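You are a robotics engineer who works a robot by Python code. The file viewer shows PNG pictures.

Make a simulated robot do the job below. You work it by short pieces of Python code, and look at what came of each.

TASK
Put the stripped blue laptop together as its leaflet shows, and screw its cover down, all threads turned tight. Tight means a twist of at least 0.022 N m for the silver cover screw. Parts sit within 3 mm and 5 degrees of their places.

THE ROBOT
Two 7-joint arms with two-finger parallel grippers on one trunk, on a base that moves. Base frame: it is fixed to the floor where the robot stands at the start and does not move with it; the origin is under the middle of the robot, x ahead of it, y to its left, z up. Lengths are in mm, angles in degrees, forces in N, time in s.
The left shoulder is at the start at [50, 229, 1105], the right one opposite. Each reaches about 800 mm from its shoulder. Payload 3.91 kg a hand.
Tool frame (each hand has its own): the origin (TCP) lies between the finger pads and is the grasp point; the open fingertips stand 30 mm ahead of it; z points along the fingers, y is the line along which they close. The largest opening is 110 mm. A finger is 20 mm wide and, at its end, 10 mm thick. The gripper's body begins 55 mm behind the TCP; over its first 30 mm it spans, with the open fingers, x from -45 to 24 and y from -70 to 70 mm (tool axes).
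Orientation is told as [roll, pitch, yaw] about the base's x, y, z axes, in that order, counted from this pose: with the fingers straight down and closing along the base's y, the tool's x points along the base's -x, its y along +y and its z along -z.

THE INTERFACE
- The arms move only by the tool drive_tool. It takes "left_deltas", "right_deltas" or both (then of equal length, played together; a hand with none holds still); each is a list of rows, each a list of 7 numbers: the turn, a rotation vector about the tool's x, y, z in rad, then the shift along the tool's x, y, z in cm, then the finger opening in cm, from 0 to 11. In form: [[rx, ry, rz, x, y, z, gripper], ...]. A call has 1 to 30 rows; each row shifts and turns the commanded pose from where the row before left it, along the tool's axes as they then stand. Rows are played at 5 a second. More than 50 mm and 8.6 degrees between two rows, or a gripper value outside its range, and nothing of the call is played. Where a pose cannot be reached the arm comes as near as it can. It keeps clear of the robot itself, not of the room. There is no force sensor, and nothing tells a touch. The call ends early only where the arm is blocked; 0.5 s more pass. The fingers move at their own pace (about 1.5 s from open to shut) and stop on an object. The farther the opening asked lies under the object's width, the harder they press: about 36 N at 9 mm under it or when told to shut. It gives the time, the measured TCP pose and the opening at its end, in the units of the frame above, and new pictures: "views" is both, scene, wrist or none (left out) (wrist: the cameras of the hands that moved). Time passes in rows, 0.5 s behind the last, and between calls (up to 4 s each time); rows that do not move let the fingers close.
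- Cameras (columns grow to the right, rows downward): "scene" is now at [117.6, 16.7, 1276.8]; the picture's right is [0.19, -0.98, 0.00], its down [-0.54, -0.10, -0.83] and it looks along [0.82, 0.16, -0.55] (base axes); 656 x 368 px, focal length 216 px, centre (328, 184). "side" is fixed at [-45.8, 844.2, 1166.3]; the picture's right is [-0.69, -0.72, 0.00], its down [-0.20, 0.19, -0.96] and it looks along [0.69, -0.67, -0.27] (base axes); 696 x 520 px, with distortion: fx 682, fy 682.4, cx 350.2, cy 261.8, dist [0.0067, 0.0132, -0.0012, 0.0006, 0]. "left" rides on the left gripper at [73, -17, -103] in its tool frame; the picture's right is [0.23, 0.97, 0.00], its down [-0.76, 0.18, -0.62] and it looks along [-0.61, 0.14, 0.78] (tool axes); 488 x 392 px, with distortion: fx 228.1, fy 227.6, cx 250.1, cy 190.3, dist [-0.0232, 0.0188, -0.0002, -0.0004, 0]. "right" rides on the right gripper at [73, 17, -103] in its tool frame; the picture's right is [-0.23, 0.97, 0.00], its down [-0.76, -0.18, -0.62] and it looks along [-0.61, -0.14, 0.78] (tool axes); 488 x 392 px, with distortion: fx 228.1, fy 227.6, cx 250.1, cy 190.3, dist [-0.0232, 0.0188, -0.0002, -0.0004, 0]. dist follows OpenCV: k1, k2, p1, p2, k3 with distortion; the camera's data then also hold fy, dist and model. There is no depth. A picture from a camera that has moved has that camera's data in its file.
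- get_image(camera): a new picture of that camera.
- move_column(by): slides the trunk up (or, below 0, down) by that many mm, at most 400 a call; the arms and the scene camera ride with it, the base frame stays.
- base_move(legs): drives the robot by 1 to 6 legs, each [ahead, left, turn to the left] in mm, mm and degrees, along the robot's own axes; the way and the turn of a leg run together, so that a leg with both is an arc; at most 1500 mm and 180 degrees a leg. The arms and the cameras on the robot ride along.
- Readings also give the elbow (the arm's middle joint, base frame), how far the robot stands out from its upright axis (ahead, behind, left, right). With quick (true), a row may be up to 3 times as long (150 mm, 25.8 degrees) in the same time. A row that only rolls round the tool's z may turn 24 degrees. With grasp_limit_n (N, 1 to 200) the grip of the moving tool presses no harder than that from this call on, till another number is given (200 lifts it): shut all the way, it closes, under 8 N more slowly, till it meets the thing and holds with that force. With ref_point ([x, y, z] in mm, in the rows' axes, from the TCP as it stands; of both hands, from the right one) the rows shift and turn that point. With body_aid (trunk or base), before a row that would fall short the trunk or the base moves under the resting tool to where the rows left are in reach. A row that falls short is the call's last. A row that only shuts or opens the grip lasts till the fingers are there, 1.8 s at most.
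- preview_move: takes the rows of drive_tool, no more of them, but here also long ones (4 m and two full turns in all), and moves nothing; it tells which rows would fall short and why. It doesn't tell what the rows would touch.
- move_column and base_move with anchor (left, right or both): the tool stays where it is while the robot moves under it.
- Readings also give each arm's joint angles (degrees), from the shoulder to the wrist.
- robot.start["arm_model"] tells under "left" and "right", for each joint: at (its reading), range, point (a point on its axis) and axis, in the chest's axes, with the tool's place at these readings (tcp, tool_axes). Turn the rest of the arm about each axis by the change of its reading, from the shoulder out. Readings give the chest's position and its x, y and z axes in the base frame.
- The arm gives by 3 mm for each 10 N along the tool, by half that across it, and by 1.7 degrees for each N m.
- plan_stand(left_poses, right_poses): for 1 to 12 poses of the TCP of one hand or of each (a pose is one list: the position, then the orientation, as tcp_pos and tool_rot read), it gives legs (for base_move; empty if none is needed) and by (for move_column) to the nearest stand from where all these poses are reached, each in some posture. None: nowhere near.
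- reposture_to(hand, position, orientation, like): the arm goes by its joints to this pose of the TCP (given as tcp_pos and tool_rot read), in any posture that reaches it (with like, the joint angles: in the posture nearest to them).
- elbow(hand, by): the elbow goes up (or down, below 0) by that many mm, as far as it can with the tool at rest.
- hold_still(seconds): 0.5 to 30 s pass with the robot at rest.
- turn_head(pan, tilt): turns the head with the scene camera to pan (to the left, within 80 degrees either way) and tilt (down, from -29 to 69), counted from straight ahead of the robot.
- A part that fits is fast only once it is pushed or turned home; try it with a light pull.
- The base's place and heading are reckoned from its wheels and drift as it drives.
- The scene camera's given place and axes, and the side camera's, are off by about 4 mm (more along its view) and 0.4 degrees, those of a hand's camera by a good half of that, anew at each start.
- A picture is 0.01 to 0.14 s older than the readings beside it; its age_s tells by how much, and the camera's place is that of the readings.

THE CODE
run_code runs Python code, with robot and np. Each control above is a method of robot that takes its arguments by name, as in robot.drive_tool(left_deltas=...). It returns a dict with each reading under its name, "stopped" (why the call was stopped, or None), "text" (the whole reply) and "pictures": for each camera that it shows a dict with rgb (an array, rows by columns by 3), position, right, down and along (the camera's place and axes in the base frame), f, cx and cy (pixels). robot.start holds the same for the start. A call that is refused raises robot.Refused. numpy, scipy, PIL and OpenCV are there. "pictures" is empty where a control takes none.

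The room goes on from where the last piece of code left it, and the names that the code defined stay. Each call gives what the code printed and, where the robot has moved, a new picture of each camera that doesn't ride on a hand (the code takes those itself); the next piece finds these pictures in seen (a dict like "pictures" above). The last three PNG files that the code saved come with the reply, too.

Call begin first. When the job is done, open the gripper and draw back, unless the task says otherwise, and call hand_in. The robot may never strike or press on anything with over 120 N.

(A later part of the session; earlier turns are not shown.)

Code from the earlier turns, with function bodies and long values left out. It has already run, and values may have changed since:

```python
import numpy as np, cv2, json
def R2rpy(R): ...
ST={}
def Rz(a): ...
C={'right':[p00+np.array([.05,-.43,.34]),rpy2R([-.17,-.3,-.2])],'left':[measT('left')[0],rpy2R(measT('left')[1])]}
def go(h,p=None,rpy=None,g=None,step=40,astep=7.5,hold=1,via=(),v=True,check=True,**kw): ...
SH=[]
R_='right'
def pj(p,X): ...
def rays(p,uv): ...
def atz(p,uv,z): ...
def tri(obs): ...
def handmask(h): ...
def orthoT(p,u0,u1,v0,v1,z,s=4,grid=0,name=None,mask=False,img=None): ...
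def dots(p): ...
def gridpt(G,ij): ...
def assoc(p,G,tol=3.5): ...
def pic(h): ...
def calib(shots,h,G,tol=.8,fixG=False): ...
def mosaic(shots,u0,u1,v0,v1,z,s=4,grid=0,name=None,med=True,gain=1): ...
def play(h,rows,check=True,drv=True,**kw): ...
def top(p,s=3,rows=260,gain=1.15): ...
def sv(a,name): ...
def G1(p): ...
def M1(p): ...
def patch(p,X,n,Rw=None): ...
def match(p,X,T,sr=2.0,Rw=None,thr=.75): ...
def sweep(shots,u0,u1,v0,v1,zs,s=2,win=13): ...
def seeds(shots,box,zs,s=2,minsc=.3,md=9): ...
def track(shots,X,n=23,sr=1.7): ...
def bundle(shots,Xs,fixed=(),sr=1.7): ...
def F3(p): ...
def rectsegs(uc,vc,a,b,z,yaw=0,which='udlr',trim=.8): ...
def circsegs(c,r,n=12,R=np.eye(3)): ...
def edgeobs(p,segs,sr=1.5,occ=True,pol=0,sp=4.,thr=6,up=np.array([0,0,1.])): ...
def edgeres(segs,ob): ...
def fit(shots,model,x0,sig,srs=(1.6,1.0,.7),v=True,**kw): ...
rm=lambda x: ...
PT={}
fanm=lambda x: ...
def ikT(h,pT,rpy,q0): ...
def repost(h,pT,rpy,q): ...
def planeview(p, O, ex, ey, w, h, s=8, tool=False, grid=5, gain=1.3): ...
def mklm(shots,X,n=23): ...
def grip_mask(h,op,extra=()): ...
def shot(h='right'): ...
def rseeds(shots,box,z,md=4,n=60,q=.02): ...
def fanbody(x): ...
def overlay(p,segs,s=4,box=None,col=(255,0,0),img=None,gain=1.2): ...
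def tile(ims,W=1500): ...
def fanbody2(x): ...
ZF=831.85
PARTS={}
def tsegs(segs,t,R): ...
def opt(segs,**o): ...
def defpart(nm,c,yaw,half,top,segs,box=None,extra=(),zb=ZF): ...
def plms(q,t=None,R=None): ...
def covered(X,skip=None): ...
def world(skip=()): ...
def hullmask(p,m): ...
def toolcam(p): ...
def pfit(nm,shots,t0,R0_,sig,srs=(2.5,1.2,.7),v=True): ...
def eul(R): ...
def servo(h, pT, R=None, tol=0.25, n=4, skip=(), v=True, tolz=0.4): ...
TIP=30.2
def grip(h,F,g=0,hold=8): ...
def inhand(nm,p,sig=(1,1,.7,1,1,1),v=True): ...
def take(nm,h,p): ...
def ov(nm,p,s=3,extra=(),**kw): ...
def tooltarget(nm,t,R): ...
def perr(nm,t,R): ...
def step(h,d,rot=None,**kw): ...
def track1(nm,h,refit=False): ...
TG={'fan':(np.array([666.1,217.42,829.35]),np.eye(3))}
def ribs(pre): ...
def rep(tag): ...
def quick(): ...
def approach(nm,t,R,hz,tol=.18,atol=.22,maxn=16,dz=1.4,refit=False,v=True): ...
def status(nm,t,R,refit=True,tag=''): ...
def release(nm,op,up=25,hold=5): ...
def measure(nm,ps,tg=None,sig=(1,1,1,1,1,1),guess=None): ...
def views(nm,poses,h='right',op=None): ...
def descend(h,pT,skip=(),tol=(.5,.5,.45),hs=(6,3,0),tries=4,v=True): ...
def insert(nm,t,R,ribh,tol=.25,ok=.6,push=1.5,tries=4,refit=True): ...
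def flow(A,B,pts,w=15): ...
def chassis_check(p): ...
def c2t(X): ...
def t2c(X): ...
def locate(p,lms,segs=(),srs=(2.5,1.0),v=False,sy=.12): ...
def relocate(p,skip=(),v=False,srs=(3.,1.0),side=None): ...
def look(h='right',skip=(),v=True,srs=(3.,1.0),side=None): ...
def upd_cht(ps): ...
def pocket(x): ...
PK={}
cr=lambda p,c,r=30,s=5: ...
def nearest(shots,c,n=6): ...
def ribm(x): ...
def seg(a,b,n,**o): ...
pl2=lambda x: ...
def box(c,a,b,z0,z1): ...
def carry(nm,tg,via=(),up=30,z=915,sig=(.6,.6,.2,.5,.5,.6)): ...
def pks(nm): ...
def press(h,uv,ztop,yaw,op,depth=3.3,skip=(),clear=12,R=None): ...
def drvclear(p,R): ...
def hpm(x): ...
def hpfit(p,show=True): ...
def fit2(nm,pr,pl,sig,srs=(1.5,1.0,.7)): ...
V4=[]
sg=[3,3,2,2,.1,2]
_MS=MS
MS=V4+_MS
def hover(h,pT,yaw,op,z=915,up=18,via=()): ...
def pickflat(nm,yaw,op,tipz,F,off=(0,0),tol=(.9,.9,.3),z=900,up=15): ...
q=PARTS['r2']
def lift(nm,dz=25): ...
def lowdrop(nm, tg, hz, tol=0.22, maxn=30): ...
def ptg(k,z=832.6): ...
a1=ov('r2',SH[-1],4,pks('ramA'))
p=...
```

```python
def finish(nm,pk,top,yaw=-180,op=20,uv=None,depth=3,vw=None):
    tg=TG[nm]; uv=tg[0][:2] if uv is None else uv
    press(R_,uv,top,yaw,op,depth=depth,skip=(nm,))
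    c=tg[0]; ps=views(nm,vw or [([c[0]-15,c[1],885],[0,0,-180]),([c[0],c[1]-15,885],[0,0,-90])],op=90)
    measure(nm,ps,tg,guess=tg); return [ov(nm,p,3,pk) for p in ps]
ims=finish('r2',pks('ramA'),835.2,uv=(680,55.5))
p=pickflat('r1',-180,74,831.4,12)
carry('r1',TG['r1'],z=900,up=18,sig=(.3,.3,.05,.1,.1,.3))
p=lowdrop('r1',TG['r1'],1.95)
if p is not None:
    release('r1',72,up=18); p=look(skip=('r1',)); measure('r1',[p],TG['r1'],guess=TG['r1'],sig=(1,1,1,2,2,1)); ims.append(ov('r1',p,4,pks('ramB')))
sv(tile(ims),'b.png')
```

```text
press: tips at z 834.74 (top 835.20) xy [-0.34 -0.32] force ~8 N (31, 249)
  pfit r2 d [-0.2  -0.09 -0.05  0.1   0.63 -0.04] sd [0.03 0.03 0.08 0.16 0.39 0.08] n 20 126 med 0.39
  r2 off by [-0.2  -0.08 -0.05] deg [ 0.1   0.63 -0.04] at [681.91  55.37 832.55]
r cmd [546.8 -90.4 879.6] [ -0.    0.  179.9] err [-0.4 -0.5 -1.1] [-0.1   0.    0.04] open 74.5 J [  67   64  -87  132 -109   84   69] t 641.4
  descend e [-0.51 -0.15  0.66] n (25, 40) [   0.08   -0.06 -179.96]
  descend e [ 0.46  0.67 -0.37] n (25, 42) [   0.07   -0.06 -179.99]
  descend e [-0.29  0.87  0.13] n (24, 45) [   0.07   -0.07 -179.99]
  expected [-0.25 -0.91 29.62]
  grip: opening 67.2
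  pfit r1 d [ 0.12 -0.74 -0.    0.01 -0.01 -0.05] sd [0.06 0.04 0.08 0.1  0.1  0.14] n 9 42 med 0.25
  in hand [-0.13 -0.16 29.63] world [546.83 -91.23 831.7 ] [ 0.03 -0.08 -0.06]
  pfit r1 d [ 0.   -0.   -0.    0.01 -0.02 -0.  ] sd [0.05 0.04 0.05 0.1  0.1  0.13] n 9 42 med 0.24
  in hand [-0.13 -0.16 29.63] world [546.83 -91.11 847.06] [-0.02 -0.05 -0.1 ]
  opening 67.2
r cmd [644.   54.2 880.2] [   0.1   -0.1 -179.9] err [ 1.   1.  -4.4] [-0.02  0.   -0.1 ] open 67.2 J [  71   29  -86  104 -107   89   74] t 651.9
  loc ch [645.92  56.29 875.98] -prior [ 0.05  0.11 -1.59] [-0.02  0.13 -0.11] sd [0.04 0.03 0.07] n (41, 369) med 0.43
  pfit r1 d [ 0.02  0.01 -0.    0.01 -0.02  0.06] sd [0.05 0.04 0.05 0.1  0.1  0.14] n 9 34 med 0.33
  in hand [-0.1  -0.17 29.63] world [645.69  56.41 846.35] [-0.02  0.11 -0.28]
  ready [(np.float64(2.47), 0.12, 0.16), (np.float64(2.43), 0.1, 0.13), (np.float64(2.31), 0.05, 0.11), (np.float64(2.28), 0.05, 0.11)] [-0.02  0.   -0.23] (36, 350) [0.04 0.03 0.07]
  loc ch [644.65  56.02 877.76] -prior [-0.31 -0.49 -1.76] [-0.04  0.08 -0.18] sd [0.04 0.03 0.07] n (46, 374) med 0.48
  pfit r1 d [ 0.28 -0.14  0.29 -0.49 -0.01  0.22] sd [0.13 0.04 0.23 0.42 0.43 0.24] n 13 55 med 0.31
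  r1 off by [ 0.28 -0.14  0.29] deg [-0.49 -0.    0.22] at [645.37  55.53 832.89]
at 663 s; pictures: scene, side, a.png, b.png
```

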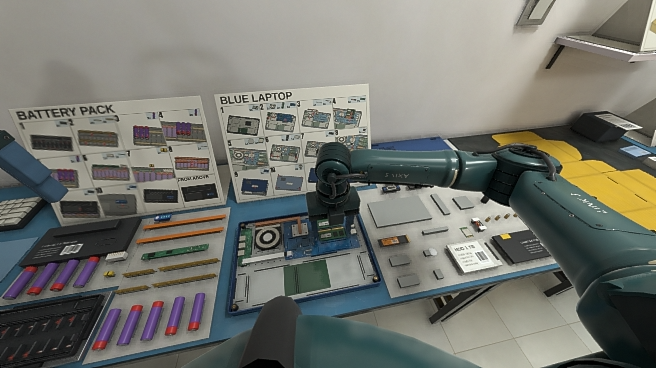

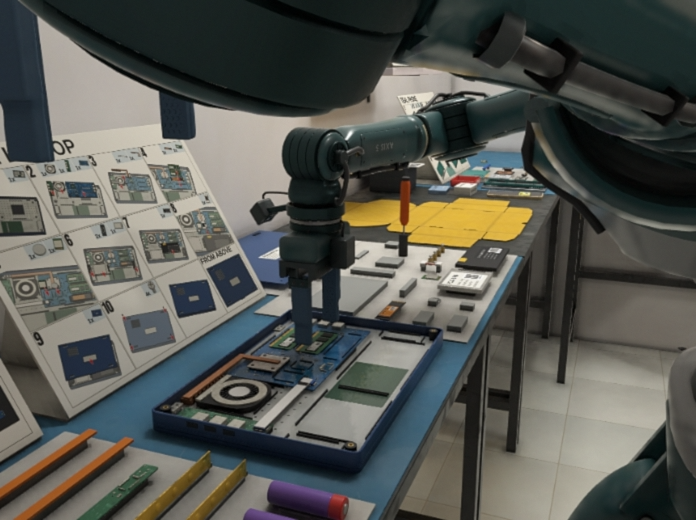

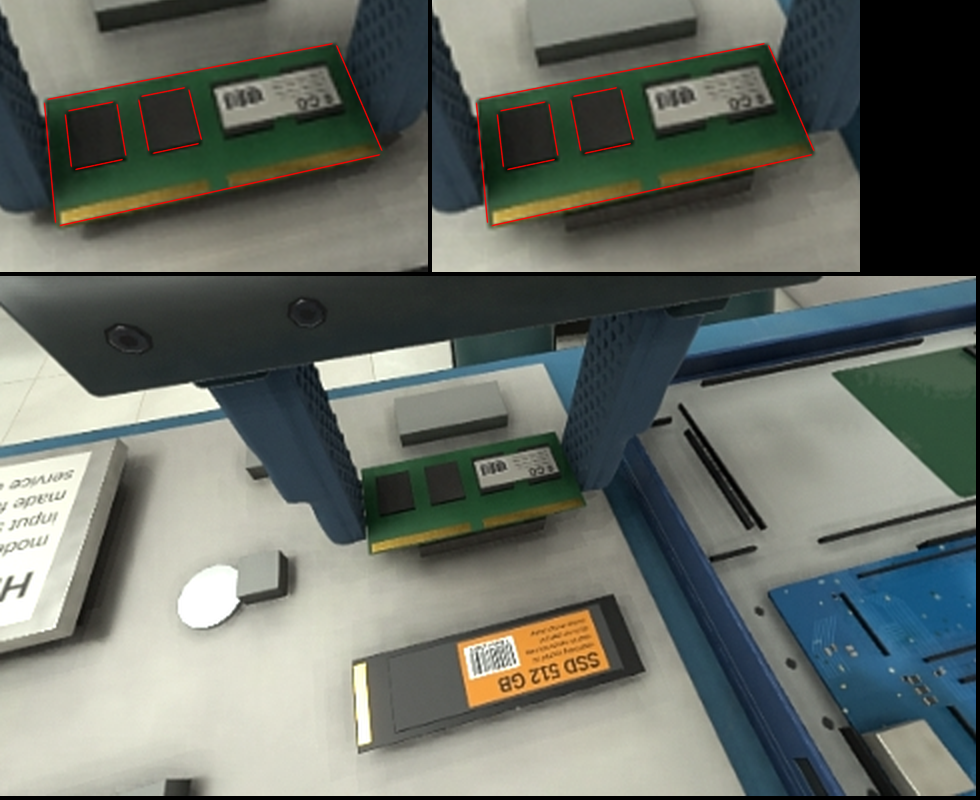

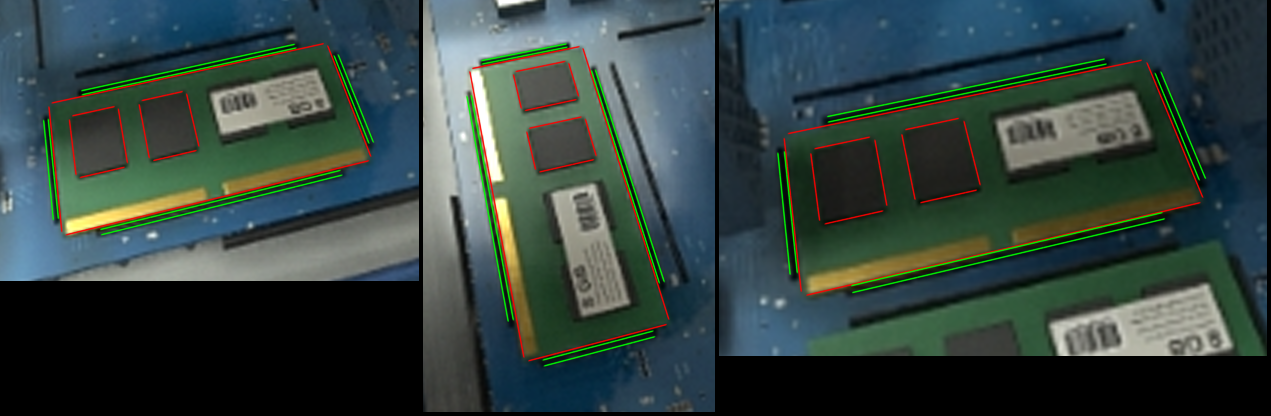

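```python
def lowdrop(nm,tg,hz,tol=.22,maxn=30,slack=.35):
    h=PARTS[nm]['held']; t,R=tg; hist=[]
    approach(nm,t,R,hz+1.4,tol=.35,v=False,maxn=6); last=None; load=0
    for k in range(maxn):
        p=track1(nm,h); e,a=perr(nm,t,R); ab=-e[2]; hist.append((round(float(ab),2),*e[:2].round(2).tolist()))
        if last is not None and last[1]<0: load=max(0,load+(ab-last[0])-last[1]) if ab-last[0]>last[1]*.4 else 0
        landed=load>.9; good=(np.abs(e[:2])<tol).all() and abs(a[2])<.35
        if good and (ab<hz+slack or (landed and ab<hz+1.0)): print('  ready',hist[-4:],a.round(2),p['n'],p['sd'].round(2),'load %.1f'%load); return p
        if landed: d=load+1.3; load=0
        elif ab>hz+.8: d=-max(ab-hz,1.15)
        elif good: d=-1.1
        else: d=1.3
        rot=np.where(np.abs(a)>[.4,.4,.2],a*.7,0)
        step(h,np.r_[e[:2]*.6,d],rot,hold=2); last=(ab,d)
    print('  NOT ready',hist); return None
ims=finish('r1',pks('ramB'),835.0,uv=(643,55.5))
p=pickflat('ssd',-180,86,831.4,12)
carry('ssd',TG['ssd'],z=900,up=18,sig=(.3,.3,.05,.1,.1,.3))
p=lowdrop('ssd',TG['ssd'],2.1)
if p is not None:
    release('ssd',84,up=18); p=look(skip=('ssd',)); measure('ssd',[p],TG['ssd'],guess=TG['ssd'],sig=(1,1,1,2,2,1)); ims.append(ov('ssd',p,4,pks('ssd')))
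sv(tile(ims),'b.png')
```

```text
press: tips at z 835.02 (top 835.00) xy [0.27 0.01] force ~10 N (60, 369)
  pfit r1 d [-0.14 -0.14 -0.05 -0.04  0.3  -0.  ] sd [0.03 0.02 0.07 0.15 0.35 0.07] n 28 125 med 0.37
  r1 off by [-0.14 -0.14 -0.05] deg [-0.04  0.3  -0.  ] at [644.95  55.53 832.55]
r cmd [596.4 -94.6 879.6] [   0.    0. -180.] err [ 1.8 -0.2 -1.4] [-0.2  -0.    0.04] open 85.7 J [  71   60  -88  122 -106   83   62] t 677.9
  descend e [-0.31  0.    0.09] n (11, 13) [   0.13    0.07 -179.94]
  expected [-0.35 -0.07 29.66]
  grip: opening 79.1
  pfit ssd d [-0.1   0.31  0.01  0.    0.02  0.06] sd [0.06 0.05 0.08 0.1  0.1  0.12] n 10 24 med 0.14
  in hand [-0.45 -0.38 29.65] world [594.9  -93.78 832.37] [0.01 0.03 0.09]
  pfit ssd d [ 0.    0.    0.    0.    0.01 -0.01] sd [0.05 0.04 0.05 0.1  0.1  0.12] n 10 24 med 0.17
  in hand [-0.44 -0.39 29.64] world [596.23 -94.09 846.48] [0.02 0.04 0.1 ]
  opening 79.1
r cmd [610.3  54.  880.2] [  0.1   0.1 179.9] err [-0.2 -0.1 -2.7] [-0.16  0.1   0.15] open 79.1 J [  73   32  -88  112 -106   89   80] t 685.4
  loc ch [611.86  54.84 877.63] -prior [ 0.46 -0.48 -0.97] [-0.06  0.12 -0.09] sd [0.05 0.03 0.07] n (67, 344) med 0.47
  pfit ssd d [ 0.01 -0.01 -0.   -0.    0.01  0.03] sd [0.05 0.04 0.05 0.1  0.1  0.11] n 10 24 med 0.14
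  in hand [-0.43 -0.38 29.64] world [611.39  55.07 847.99] [-0.16  0.19 -0.14]
  NOT converged
  NOT ready [(3.7, -0.15, 0.46), (2.64, -0.27, -0.47), (2.68, -0.3, -0.52), (4.79, -0.33, -0.61), (2.63, 0.36, 0.11), (3.51, 0.58, -0.03), (2.62, -0.27, 1.02), (3.58, -0.43, 0.1), (2.64, -0.44, 0.06), (3.61, 0.6, -0.2), (2.6, 0.52, -0.06), (3.5, 0.55, -0.03), (2.6, -0.5, 0.19), (3.48, -0.32, 0.15), (2.56, -0.06, -0.65), (2.64, 0.2, 0.19), (2.63, 0.22, 0.31), (4.67, 0.16, 0.35), (2.55, -0.2, -0.31), (2.56, 0.12, 0.49), (3.53, 0.14, 0.63), (2.6, 0.67, -0.41), (3.52, -0.21, -0.17), (2.58, -0.28, -0.19), (3.52, -0.26, -0.13), (2.62, -0.27, -0.18), (3.61, -0.23, -0.19), (2.55, 0.12, -0.28), (3.37, 0.44, -0.35), (2.58, 0.32, 0.1)]
at 711 s; pictures: scene, side, a.png, b.png
```

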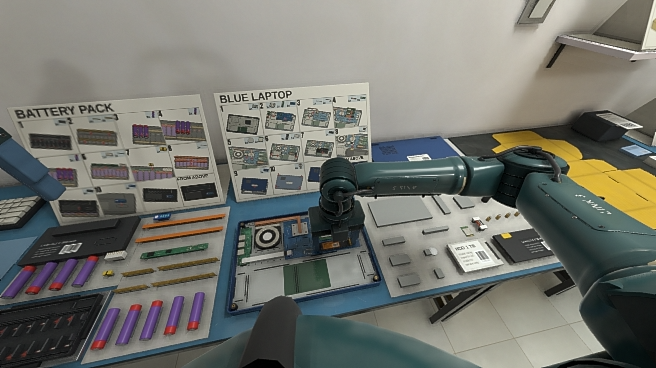

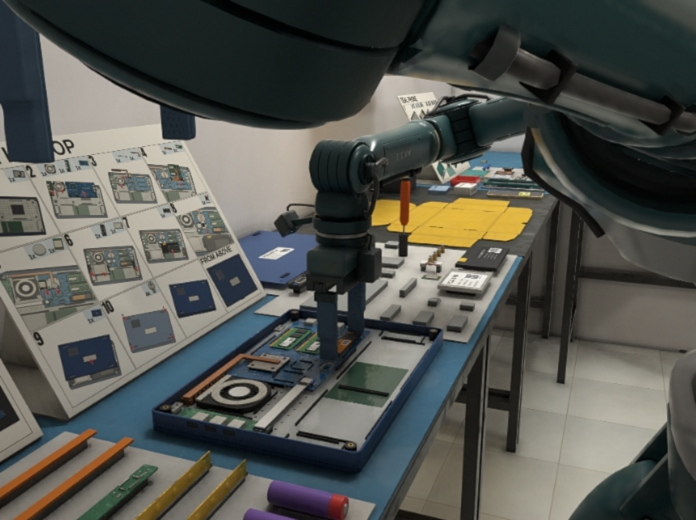

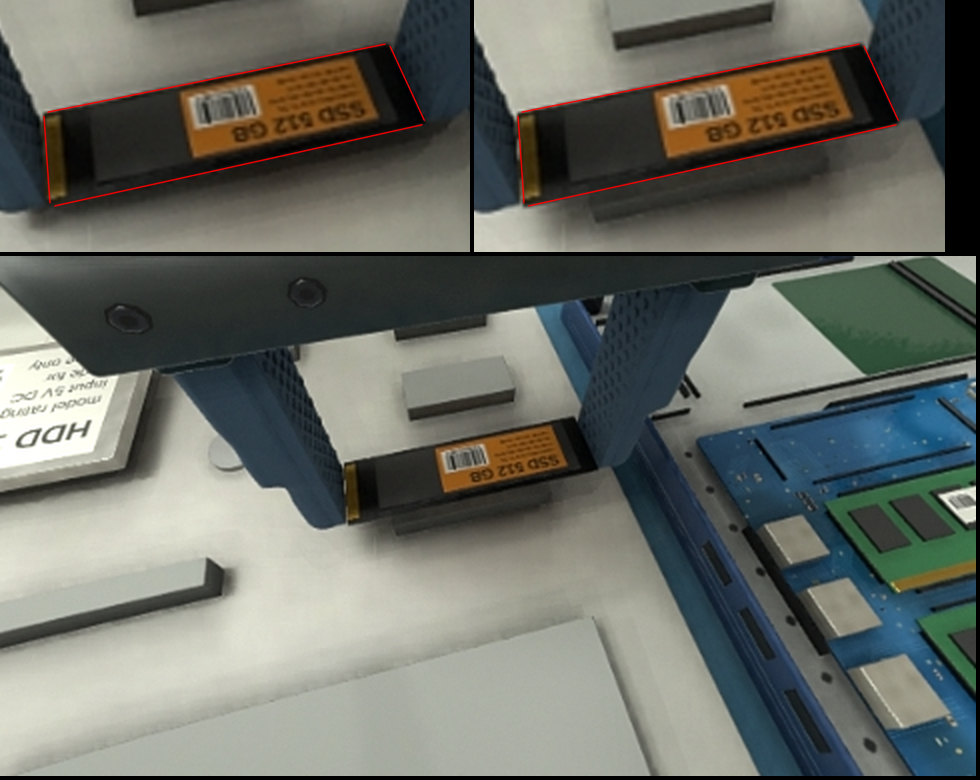

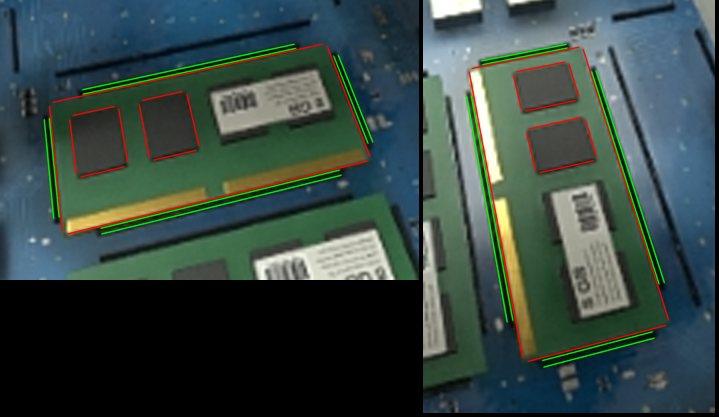

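```python
import inspect
p=lowdrop('ssd',TG['ssd'],2.5,tol=.28,maxn=10)
p,e,a=status('ssd',*TG['ssd'],refit=True)
sv(tile([ov('ssd',p,4,pks('ssd'))]),'a.png')
```

```text
NOT ready [(3.86, -0.34, -0.27), (2.9, -0.32, -0.15), (3.94, -0.27, -0.27), (2.85, -0.33, -0.13), (3.85, 0.71, -0.46), (2.8, -0.12, 0.75), (3.78, -0.32, -0.12), (2.72, -0.11, 0.7), (3.7, 0.7, -0.32), (3.75, -0.12, 0.65)]
   above 5.82 e [-0.65 -0.13] a [1.85 4.32 0.28] act-cmd [ 0.34  1.   -2.27] gt [-0.2  -0.34 29.67] op 79.3
at 721 s; pictures: scene, side, a.png
```

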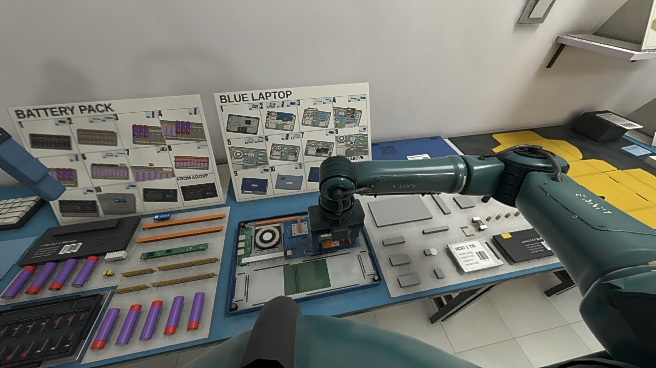

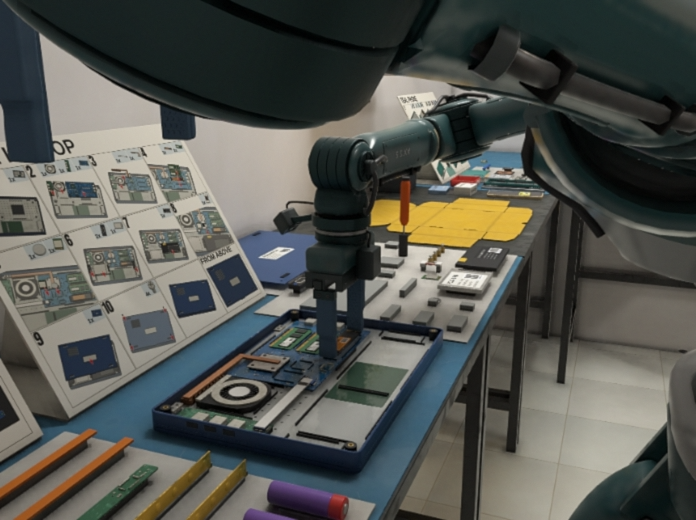

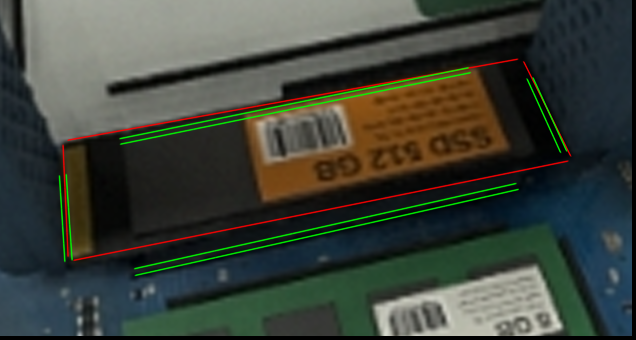

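```python
q=PARTS['ssd']; print(q['gt'],eul(q['gR']) if 'eul' in globals() else '',len(q['lms']),q['segs'])
p=look(R_); 
for k in range(3): inhand('ssd',p,(.5,.5,1,1,4,.5))
print(C['left'][0],R2rpy(C['left'][1]))
sv(tile([ov('ssd',p,4,pks('ssd')),top(p,2)]),'a.png')
```

```text
[-0.2  -0.34 29.67] [178.44   4.41   0.21] 11 [(array([ 11.  , -39.01,   0.88]), array([11.  , 39.01,  0.88]), array([1., 0., 0.])), (array([-11.  , -39.01,   0.88]), array([-11.  ,  39.01,   0.88]), array([-1., -0.,  0.])), (array([-10.2 ,  39.81,   0.88]), array([10.2 , 39.81,  0.88]), array([0., 1., 0.])), (array([-10.2 , -39.81,   0.88]), array([ 10.2 , -39.81,   0.88]), array([-0., -1.,  0.]))]
  loc ch [612.03  55.62 868.07] -prior [-0.11 -0.34 -1.17] [-0.02  0.12 -0.1 ] sd [0.04 0.03 0.07] n (64, 330) med 0.44
  pfit ssd d [ 0.15 -0.05  0.19 -0.38 -0.88  0.1 ] sd [0.27 0.12 0.39 0.53 0.56 0.38] n 9 23 med 0.97
  in hand [-0.07 -0.29 29.46] world [611.91  55.78 838.61] [-2.22 -5.21 -0.26]
  pfit ssd d [ 0.11 -0.05  0.15 -0.21 -0.07  0.15] sd [0.28 0.12 0.38 0.52 0.55 0.39] n 9 23 med 0.92
  in hand [ 0.02 -0.25 29.3 ] world [612.01  55.74 838.77] [-2.44 -5.27 -0.1 ]
  pfit ssd d [ 0.09 -0.04  0.12 -0.19 -0.05  0.15] sd [0.28 0.12 0.38 0.51 0.55 0.38] n 9 23 med 0.89
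  in hand [ 0.09 -0.22 29.17] world [612.08  55.71 838.9 ] [-2.64 -5.31  0.05]
[ 580.  470. 1150.] [ 0. -0. -0.]
at 721 s; pictures: a.png
```

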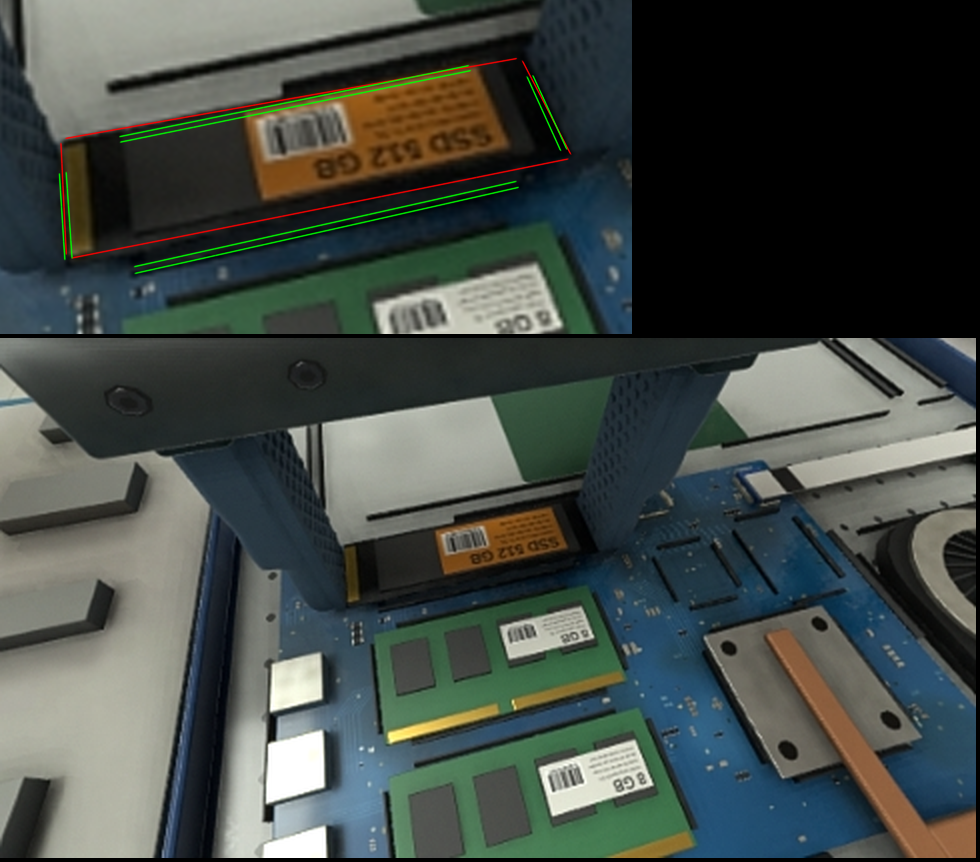

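```python
print(len(SH))
idx=[i for i in range(len(SH)-70,len(SH)) if SH[i]['h']=='right' and 78<SH[i]['open']<80.5]
print(idx[0],idx[-1],len(idx))
sel=[idx[0],idx[2],idx[len(idx)//3],idx[len(idx)//2],idx[-14],idx[-8],idx[-4],idx[-1]]
ims=[]
for i in sel:
    a=SH[i]['rgb'][60:150,170:340]; a=cv2.resize(np.clip(a*1.3,0,255).astype(np.uint8),None,fx=4,fy=4,interpolation=cv2.INTER_CUBIC)[::-1,::-1].copy()
    for y in range(0,360,40): cv2.line(a,(330,y),(350,y),(0,255,0),1)
    cv2.putText(a,str(i)+' '+str(np.round(SH[i]['cp'],1)),(5,15),0,.5,(255,255,0),1); ims.append(a)
sv(tile(ims),'a.png')
```

```text
538
483 537 55
at 721 s; pictures: a.png
```

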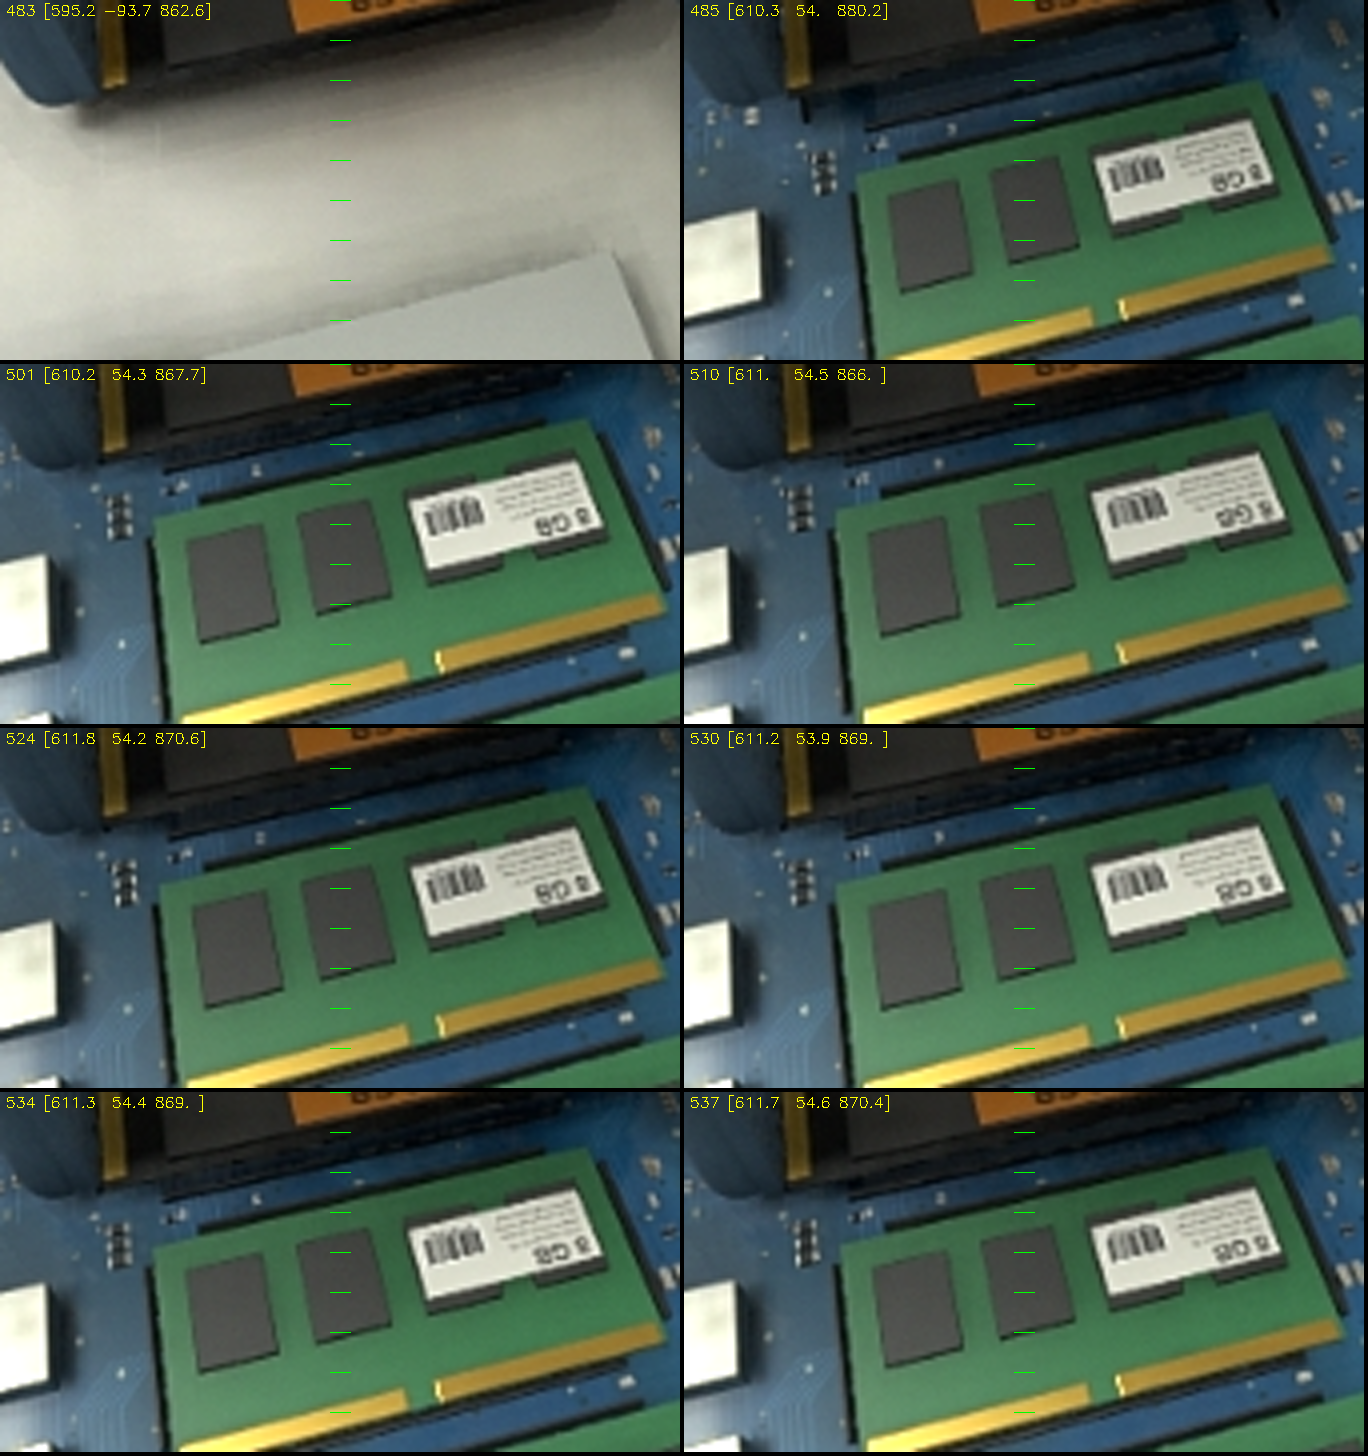

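```python
ims=[]
ref=SH[485]['rgb']
def gray(a): return cv2.cvtColor(a,cv2.COLOR_RGB2GRAY).astype(np.float32)
cs=pj(toolcam(SH[537]),np.array([[-8,-30,28],[8,-30,28],[8,36,28],[-8,36,28]])); print(cs.round(0))
m=np.zeros(ref.shape[:2],np.uint8); cv2.fillPoly(m,[np.round(cs).astype(np.int32)],255)
for i in list(range(483,538,3))+[536,537]:
    W=np.eye(2,3,dtype=np.float32)
    try:
        cc,W=cv2.findTransformECC(gray(SH[i]['rgb']),gray(ref),W,cv2.MOTION_TRANSLATION,(3,60,1e-5),m,1); print(i,round(cc,3),W[:,2].round(2),SH[i]['open'],SH[i]['cp'].round(1))
    except Exception as ex: print(i,'fail')
for i in [483,485,510,524,534,537]:
    a=SH[i]['rgb'][120:200,170:340]; a=cv2.resize(np.clip(a*1.5,0,255).astype(np.uint8),None,fx=4,fy=4,interpolation=cv2.INTER_CUBIC)[::-1,::-1].copy()
    for y in range(0,320,40): cv2.line(a,(330,y),(350,y),(0,255,0),1)
    cv2.putText(a,str(i),(5,15),0,.5,(255,255,0),1); ims.append(a)
sv(tile(ims),'a.png')
```

```text
[[212. 173.]
 [204. 153.]
 [308. 131.]
 [310. 153.]]
483 0.992 [-0.04  0.01] 79.1 [595.2 -93.7 862.6]
486 0.999 [0.01 0.01] 79.1 [610.3  54.  880.2]
489 0.999 [ 0.02 -0.01] 79.1 [611.   55.3 869.8]
492 0.999 [ 0.01 -0.01] 79.1 [610.9  54.3 868.3]
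495 0.999 [ 0.01 -0.02] 79.1 [610.5  53.9 869.3]
498 0.998 [ 0.01 -0.02] 79.1 [610.9  53.6 866.5]
501 0.999 [ 0.02 -0.02] 79.1 [610.2  54.3 867.7]
504 0.998 [ 0.01 -0.01] 79.1 [611.2  54.2 866.1]
507 0.999 [ 0.01 -0.02] 79.1 [610.7  54.  867.3]
510 0.998 [ 0.01 -0.01] 79.1 [611.   54.5 866. ]
513 0.998 [ 0.01 -0.01] 79.0 [611.   55.  867.2]
516 0.999 [ 0.02 -0.01] 79.0 [611.2  54.5 868.3]
519 0.998 [ 0.   -0.01] 79.0 [610.7  54.2 866.7]
522 0.999 [ 0.01 -0.01] 79.3 [611.2  53.9 868. ]
525 0.999 [ 0.01 -0.01] 79.3 [612.   54.4 869.2]
528 0.999 [ 0.02 -0.01] 79.3 [611.6  54.1 869.2]
531 0.999 [ 0.01 -0.01] 79.3 [611.7  53.6 867.7]
534 0.999 [ 0.01 -0.01] 79.3 [611.3  54.4 869. ]
537 0.999 [ 0.03 -0.01] 79.3 [611.7  54.6 870.4]
536 0.999 [ 0.02 -0.01] 79.3 [611.7  54.6 870.4]
537 0.999 [ 0.03 -0.01] 79.3 [611.7  54.6 870.4]
at 721 s; pictures: a.png
```

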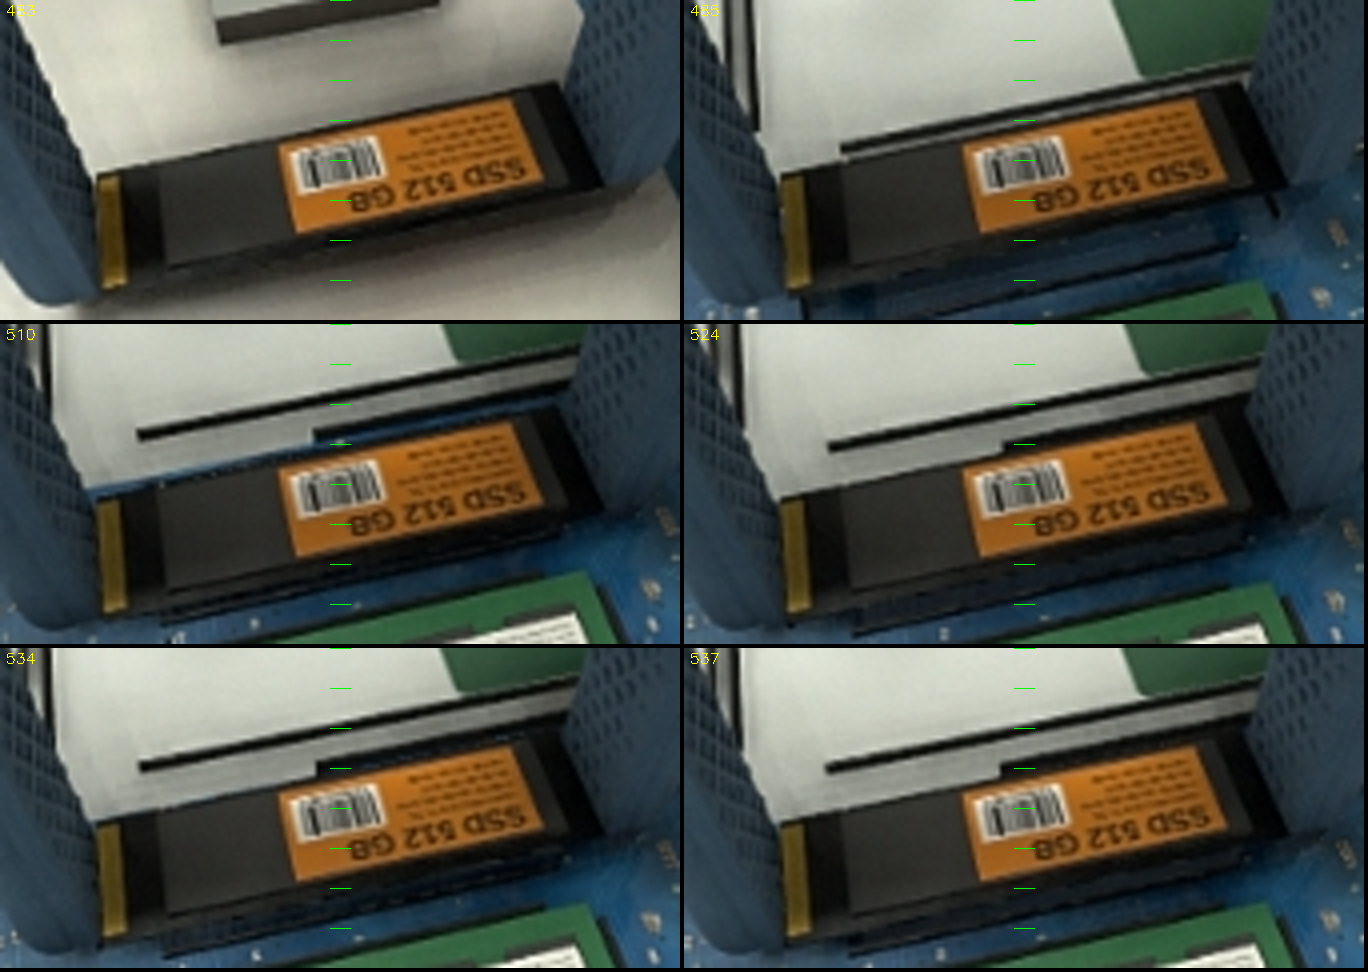

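```python
for i in range(478,486): print(i,SH[i]['open'],SH[i]['cp'].round(1),SH[i].get('tp',np.zeros(3)).round(2),R2rpy(SH[i]['tR']).round(2) if 'tR' in SH[i] else '')
p0=SH[483]; q=PARTS['ssd']
q['gR']=p0['tR'].T@Rz(0); q['gt']=np.array([0,0,p0['tp'][2]-ZF])
print(q['gt'])
inhand('ssd',p0,(.6,1,.08,.1,.1,.7)); inhand('ssd',SH[484],(.3,.3,.05,.1,.1,.3))
print([l[0].round(1) for l in q['lms']])
sv(tile([ov('ssd',SH[484],5)]),'a.png')
```

```text
478 89.7 [645.1  40.7 885. ] [645.99  42.26 882.64] [ -0.21  -0.38 -89.83]
479 85.7 [596.4 -94.6 879.6] [598.15 -94.96 877.97] [   0.15   -0.   -179.91]
480 85.7 [595.  -94.3 869.2] [596.8  -95.55 868.02] [   0.09    0.06 -179.92]
481 85.7 [594.7 -93.5 865.8] [595.74 -94.38 864.78] [   0.17    0.05 -179.89]
482 85.7 [595.2 -93.7 862.6] [596.74 -94.6  861.51] [   0.13    0.07 -179.94]
483 79.1 [595.2 -93.7 862.6] [595.31 -94.1  862.02] [   0.12    0.06 -179.95]
484 79.1 [595.2 -93.7 877.6] [596.64 -94.42 876.13] [   0.12    0.06 -179.93]
485 79.1 [610.3  54.  880.2] [611.86  54.84 877.63] [  0.29  -0.08 179.81]
[ 0.    0.   30.17]
Traceback (most recent call last):
  File "code24", line 21, in match
    k=int(np.ceil(sr*PS)); A=patch(p,X,T.shape[0]+2*k,Rw)
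                             ~~~~~^^^^^^^^^^^^^^^^^^^^^^^
  File "code24", line 19, in patch
    return cv2.remap(G1(p),mx,my,cv2.INTER_CUBIC)
                     ~~^^^
  File "code24", line 5, in G1
    if 'g' not in p: p['g']=gray(p)
                            ~~~~^^^
  File "code94", line 3, in gray
    def gray(a): return cv2.cvtColor(a,cv2.COLOR_RGB2GRAY).astype(np.float32)
                        ~~~~~~~~~~~~^^^^^^^^^^^^^^^^^^^^^^
cv2.error: OpenCV(4.12.0) :-1: error: (-5:Bad argument) in function 'cvtColor'
> Overload resolution failed:
>  - src is not a numpy array, neither a scalar
>  - Expected Ptr<cv::UMat> for argument 'src'
at 721 s; pictures: none, as the robot has not moved
```

```python
import linecache, types, re
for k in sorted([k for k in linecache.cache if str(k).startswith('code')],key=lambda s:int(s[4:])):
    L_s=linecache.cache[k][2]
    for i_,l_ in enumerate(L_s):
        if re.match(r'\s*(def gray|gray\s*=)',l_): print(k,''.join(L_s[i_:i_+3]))
def _names(co):
    s=set(co.co_names)
    for c_ in co.co_consts:
        if isinstance(c_,types.CodeType): s|=_names(c_)
    return s
_used=set()
for n_,f_ in list(globals().items()):
    if isinstance(f_,types.FunctionType) and f_.__code__.co_filename.startswith('code'): _used|=_names(f_.__code__)
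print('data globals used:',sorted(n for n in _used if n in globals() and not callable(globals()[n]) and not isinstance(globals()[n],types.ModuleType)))
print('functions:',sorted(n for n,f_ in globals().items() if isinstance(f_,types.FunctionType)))
```

```text
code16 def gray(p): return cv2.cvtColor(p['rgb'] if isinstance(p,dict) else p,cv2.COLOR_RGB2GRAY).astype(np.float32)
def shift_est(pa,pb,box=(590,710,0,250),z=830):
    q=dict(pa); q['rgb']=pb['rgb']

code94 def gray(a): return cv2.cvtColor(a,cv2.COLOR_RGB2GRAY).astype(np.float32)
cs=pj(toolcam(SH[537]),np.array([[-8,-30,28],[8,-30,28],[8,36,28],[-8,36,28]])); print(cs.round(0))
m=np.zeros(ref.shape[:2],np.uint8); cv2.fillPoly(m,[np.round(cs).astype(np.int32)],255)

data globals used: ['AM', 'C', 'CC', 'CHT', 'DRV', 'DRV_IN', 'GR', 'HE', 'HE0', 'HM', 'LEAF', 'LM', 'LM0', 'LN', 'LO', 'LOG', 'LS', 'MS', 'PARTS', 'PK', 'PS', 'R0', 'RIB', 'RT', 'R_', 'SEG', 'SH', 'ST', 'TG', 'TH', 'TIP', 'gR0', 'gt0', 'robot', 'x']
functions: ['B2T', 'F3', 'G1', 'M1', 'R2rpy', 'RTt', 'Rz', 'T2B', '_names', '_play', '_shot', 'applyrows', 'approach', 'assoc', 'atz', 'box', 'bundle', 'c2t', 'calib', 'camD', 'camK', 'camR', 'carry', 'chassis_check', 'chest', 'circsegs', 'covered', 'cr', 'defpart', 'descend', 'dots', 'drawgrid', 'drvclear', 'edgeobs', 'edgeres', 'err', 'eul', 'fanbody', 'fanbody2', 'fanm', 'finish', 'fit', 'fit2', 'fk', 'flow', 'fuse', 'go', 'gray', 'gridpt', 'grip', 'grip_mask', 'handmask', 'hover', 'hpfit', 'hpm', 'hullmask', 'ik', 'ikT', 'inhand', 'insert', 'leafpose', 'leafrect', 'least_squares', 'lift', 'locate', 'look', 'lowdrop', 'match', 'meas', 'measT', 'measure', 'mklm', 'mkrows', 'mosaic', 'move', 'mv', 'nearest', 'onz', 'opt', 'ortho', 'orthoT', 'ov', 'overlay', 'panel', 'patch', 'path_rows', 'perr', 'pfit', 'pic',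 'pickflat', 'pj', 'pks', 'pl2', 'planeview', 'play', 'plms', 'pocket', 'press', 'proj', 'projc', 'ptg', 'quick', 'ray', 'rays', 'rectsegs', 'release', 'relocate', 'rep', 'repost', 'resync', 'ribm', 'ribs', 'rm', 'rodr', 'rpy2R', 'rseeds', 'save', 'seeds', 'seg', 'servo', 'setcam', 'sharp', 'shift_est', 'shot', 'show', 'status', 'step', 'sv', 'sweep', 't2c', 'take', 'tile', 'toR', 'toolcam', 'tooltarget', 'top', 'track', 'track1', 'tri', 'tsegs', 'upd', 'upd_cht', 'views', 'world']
at 721 s; pictures: none, as the robot has not moved
```

```python
def gray(p): return cv2.cvtColor(p['rgb'] if isinstance(p,dict) else p,cv2.COLOR_RGB2GRAY).astype(np.float32)
q=PARTS['ssd']; p0=SH[482]
q['gR']=p0['tR'].T@Rz(0); q['gt']=np.array([0,0,p0['tp'][2]-ZF]); print(q['gt'])
inhand('ssd',SH[483],(.6,1,.08,.1,.1,.7)); inhand('ssd',SH[484],(.3,.3,.05,.1,.1,.3))
print([l[0].round(1).tolist() for l in q['lms']])
sv(tile([ov('ssd',SH[484],5)]),'a.png')
print(PK)
```

```text
[ 0.    0.   29.66]
  pfit ssd d [-0.44  0.38  0.01  0.    0.02  0.09] sd [0.06 0.05 0.08 0.1  0.1  0.12] n 10 24 med 0.14
  in hand [-0.44 -0.38 29.64] world [594.9  -93.78 832.37] [0.01 0.03 0.09]
  pfit ssd d [ 0.    0.    0.    0.    0.01 -0.01] sd [0.05 0.04 0.05 0.1  0.1  0.12] n 10 24 med 0.17
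  in hand [-0.44 -0.38 29.64] world [596.23 -94.1  846.49] [0.02 0.04 0.1 ]
[[7.0, 29.0, 2.7], [-6.7, 29.1, 2.6], [5.8, 19.3, 2.7], [-0.4, -3.5, 2.8], [7.4, -36.1, 1.0], [4.1, 10.6, 2.7], [5.8, -8.6, 2.7], [6.5, 15.0, 2.7], [5.5, 23.8, 2.8], [4.6, 4.3, 2.7], [2.9, 1.2, 2.7]]
{'ramA': array([682.11,  55.46,  15.91,  35.03, 833.91,  -0.11,  27.  ,  12.  ,   0.53]), 'ramB': array([645.09,  55.68,  15.91,  35.  , 834.04,  -0.16,  27.  ,  12.  ,   0.58]), 'ssd': array([611.14,  55.7 ,  11.91,  41.06, 834.1 ,  -0.21,  32.  ,   8.5 ,   0.55]), 'cpu': array([672.35, 135.48,  18.93,  20.95, 834.54,  -0.24,  16.  ,  14.  ,   0.56]), 'wifi': array([635.47, 158.68,  15.9 ,  11.97, 834.22,  -0.21,   8.5 ,  12.  ,   0.55]), 'coin': array([634.35, 125.67,  10.92,  10.98, 833.91,  -0.16,   8.  ,   8.  ,   0.59]), 'sR': array([608.49, 165.62,   8.06,   5.62, 834.69,   0.01,   3.6 ,   5.6 ,   0.56]), 'sL': array([610.16, 269.94,   7.11,   5.59, 835.04,   0.07,   3.6 ,   4.8 ,   0.49]), 'sB': array([605.31, 120.63,   5.59,  10.06, 834.65,  -0.05,   7.  ,   3.6 ,   0.57])}
at 721 s; pictures: a.png
```

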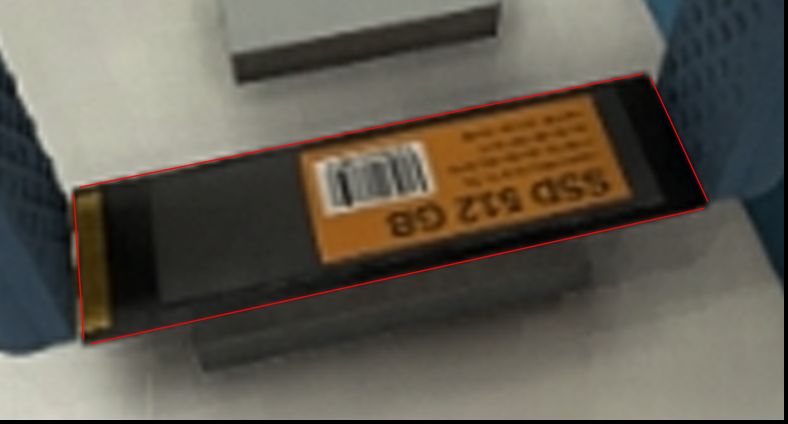

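```python
p=lowdrop('ssd',TG['ssd'],2.6,tol=np.array([.28,.45]),maxn=20)
if p is not None:
    release('ssd',84,up=18)
    ps=views('ssd',[([595,55,885],[0,0,-180])],op=90)
    measure('ssd',ps,TG['ssd'],guess=TG['ssd'])
    sv(tile([ov('ssd',ps[0],4,pks('ssd')),top(ps[0],2)]),'a.png')
```

```text
ready [(3.55, 0.37, 0.09), (2.64, 0.3, 0.14), (3.64, -0.68, 0.28), (2.65, 0.27, 0.08)] [ 0.12 -0.17 -0.01] (62, 319) [0.04 0.02 0.07] load 0.0
  pfit ssd d [ 0.37 -0.16 -0.64 -0.83 -9.32 -0.03] sd [0.1  0.05 0.24 0.38 0.52 0.22] n 10 38 med 0.83
  ssd off by [ 0.37 -0.16 -0.64] deg [-0.86 -9.32 -0.03] at [611.51  55.54 831.96]
at 729 s; pictures: scene, side, a.png
```

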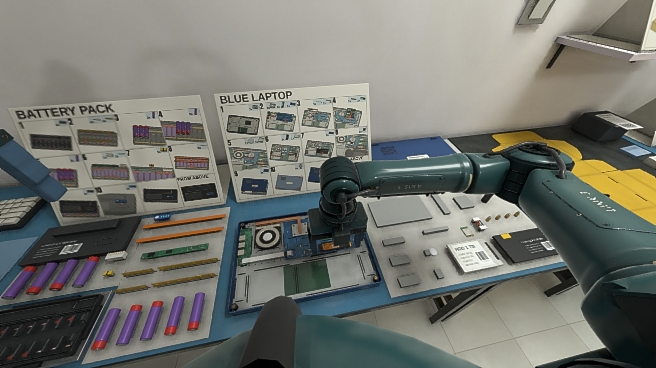

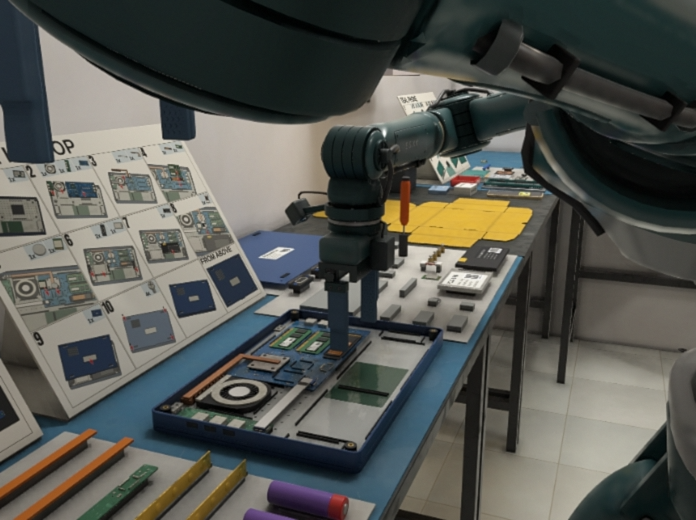

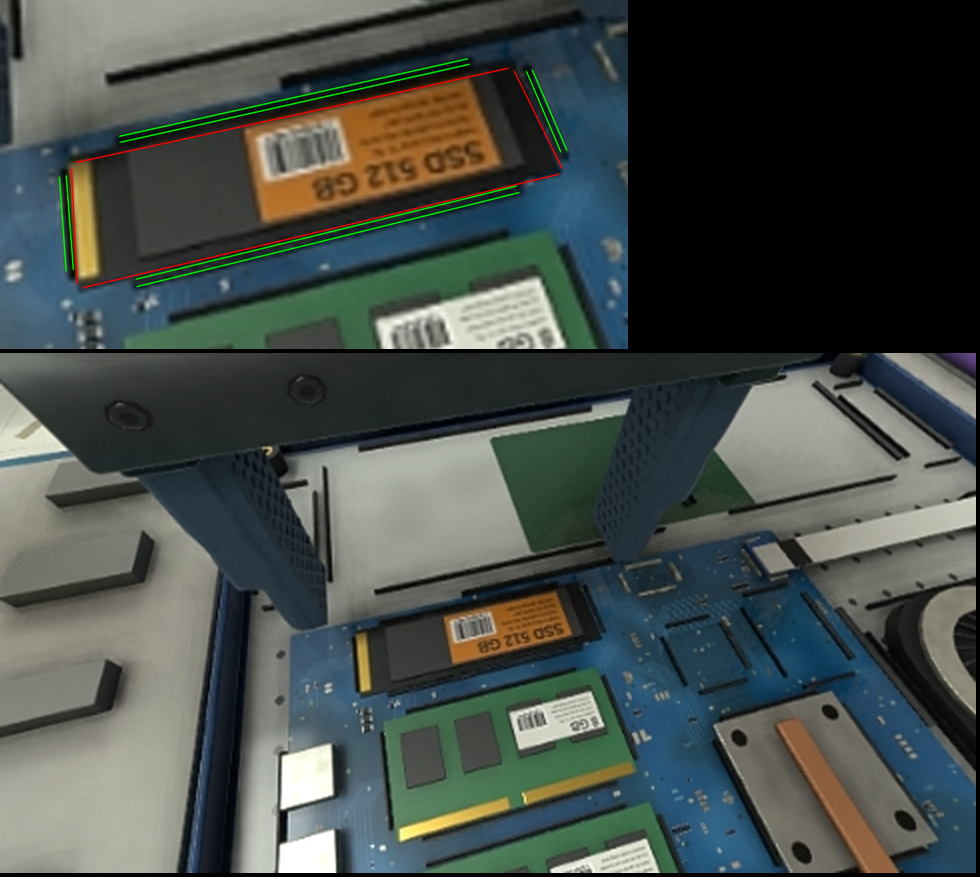

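```python
q=PARTS['ssd']; q['segs0']=q['segs']; q['segs']=[]
ps2=ps+views('ssd',[([611,35,885],[0,0,-90])],op=90)
measure('ssd',ps2,TG['ssd'],guess=TG['ssd'],sig=(1,1,1,2,4,1))
sv(tile([overlay(p_,tsegs(q['segs0'],q['t'],q['R'])+pks('ssd'),4) for p_ in ps2]),'a.png')
```

```text
pfit ssd d [-0.3  -0.09 -0.16  0.01  0.65 -0.06] sd [0.06 0.03 0.13 0.28 1.14 0.1 ] n 22 0 med 0.16
  ssd off by [-0.3  -0.09 -0.16] deg [ 0.02  0.65 -0.06] at [610.84  55.61 832.44]
at 732 s; pictures: scene, side, a.png
```

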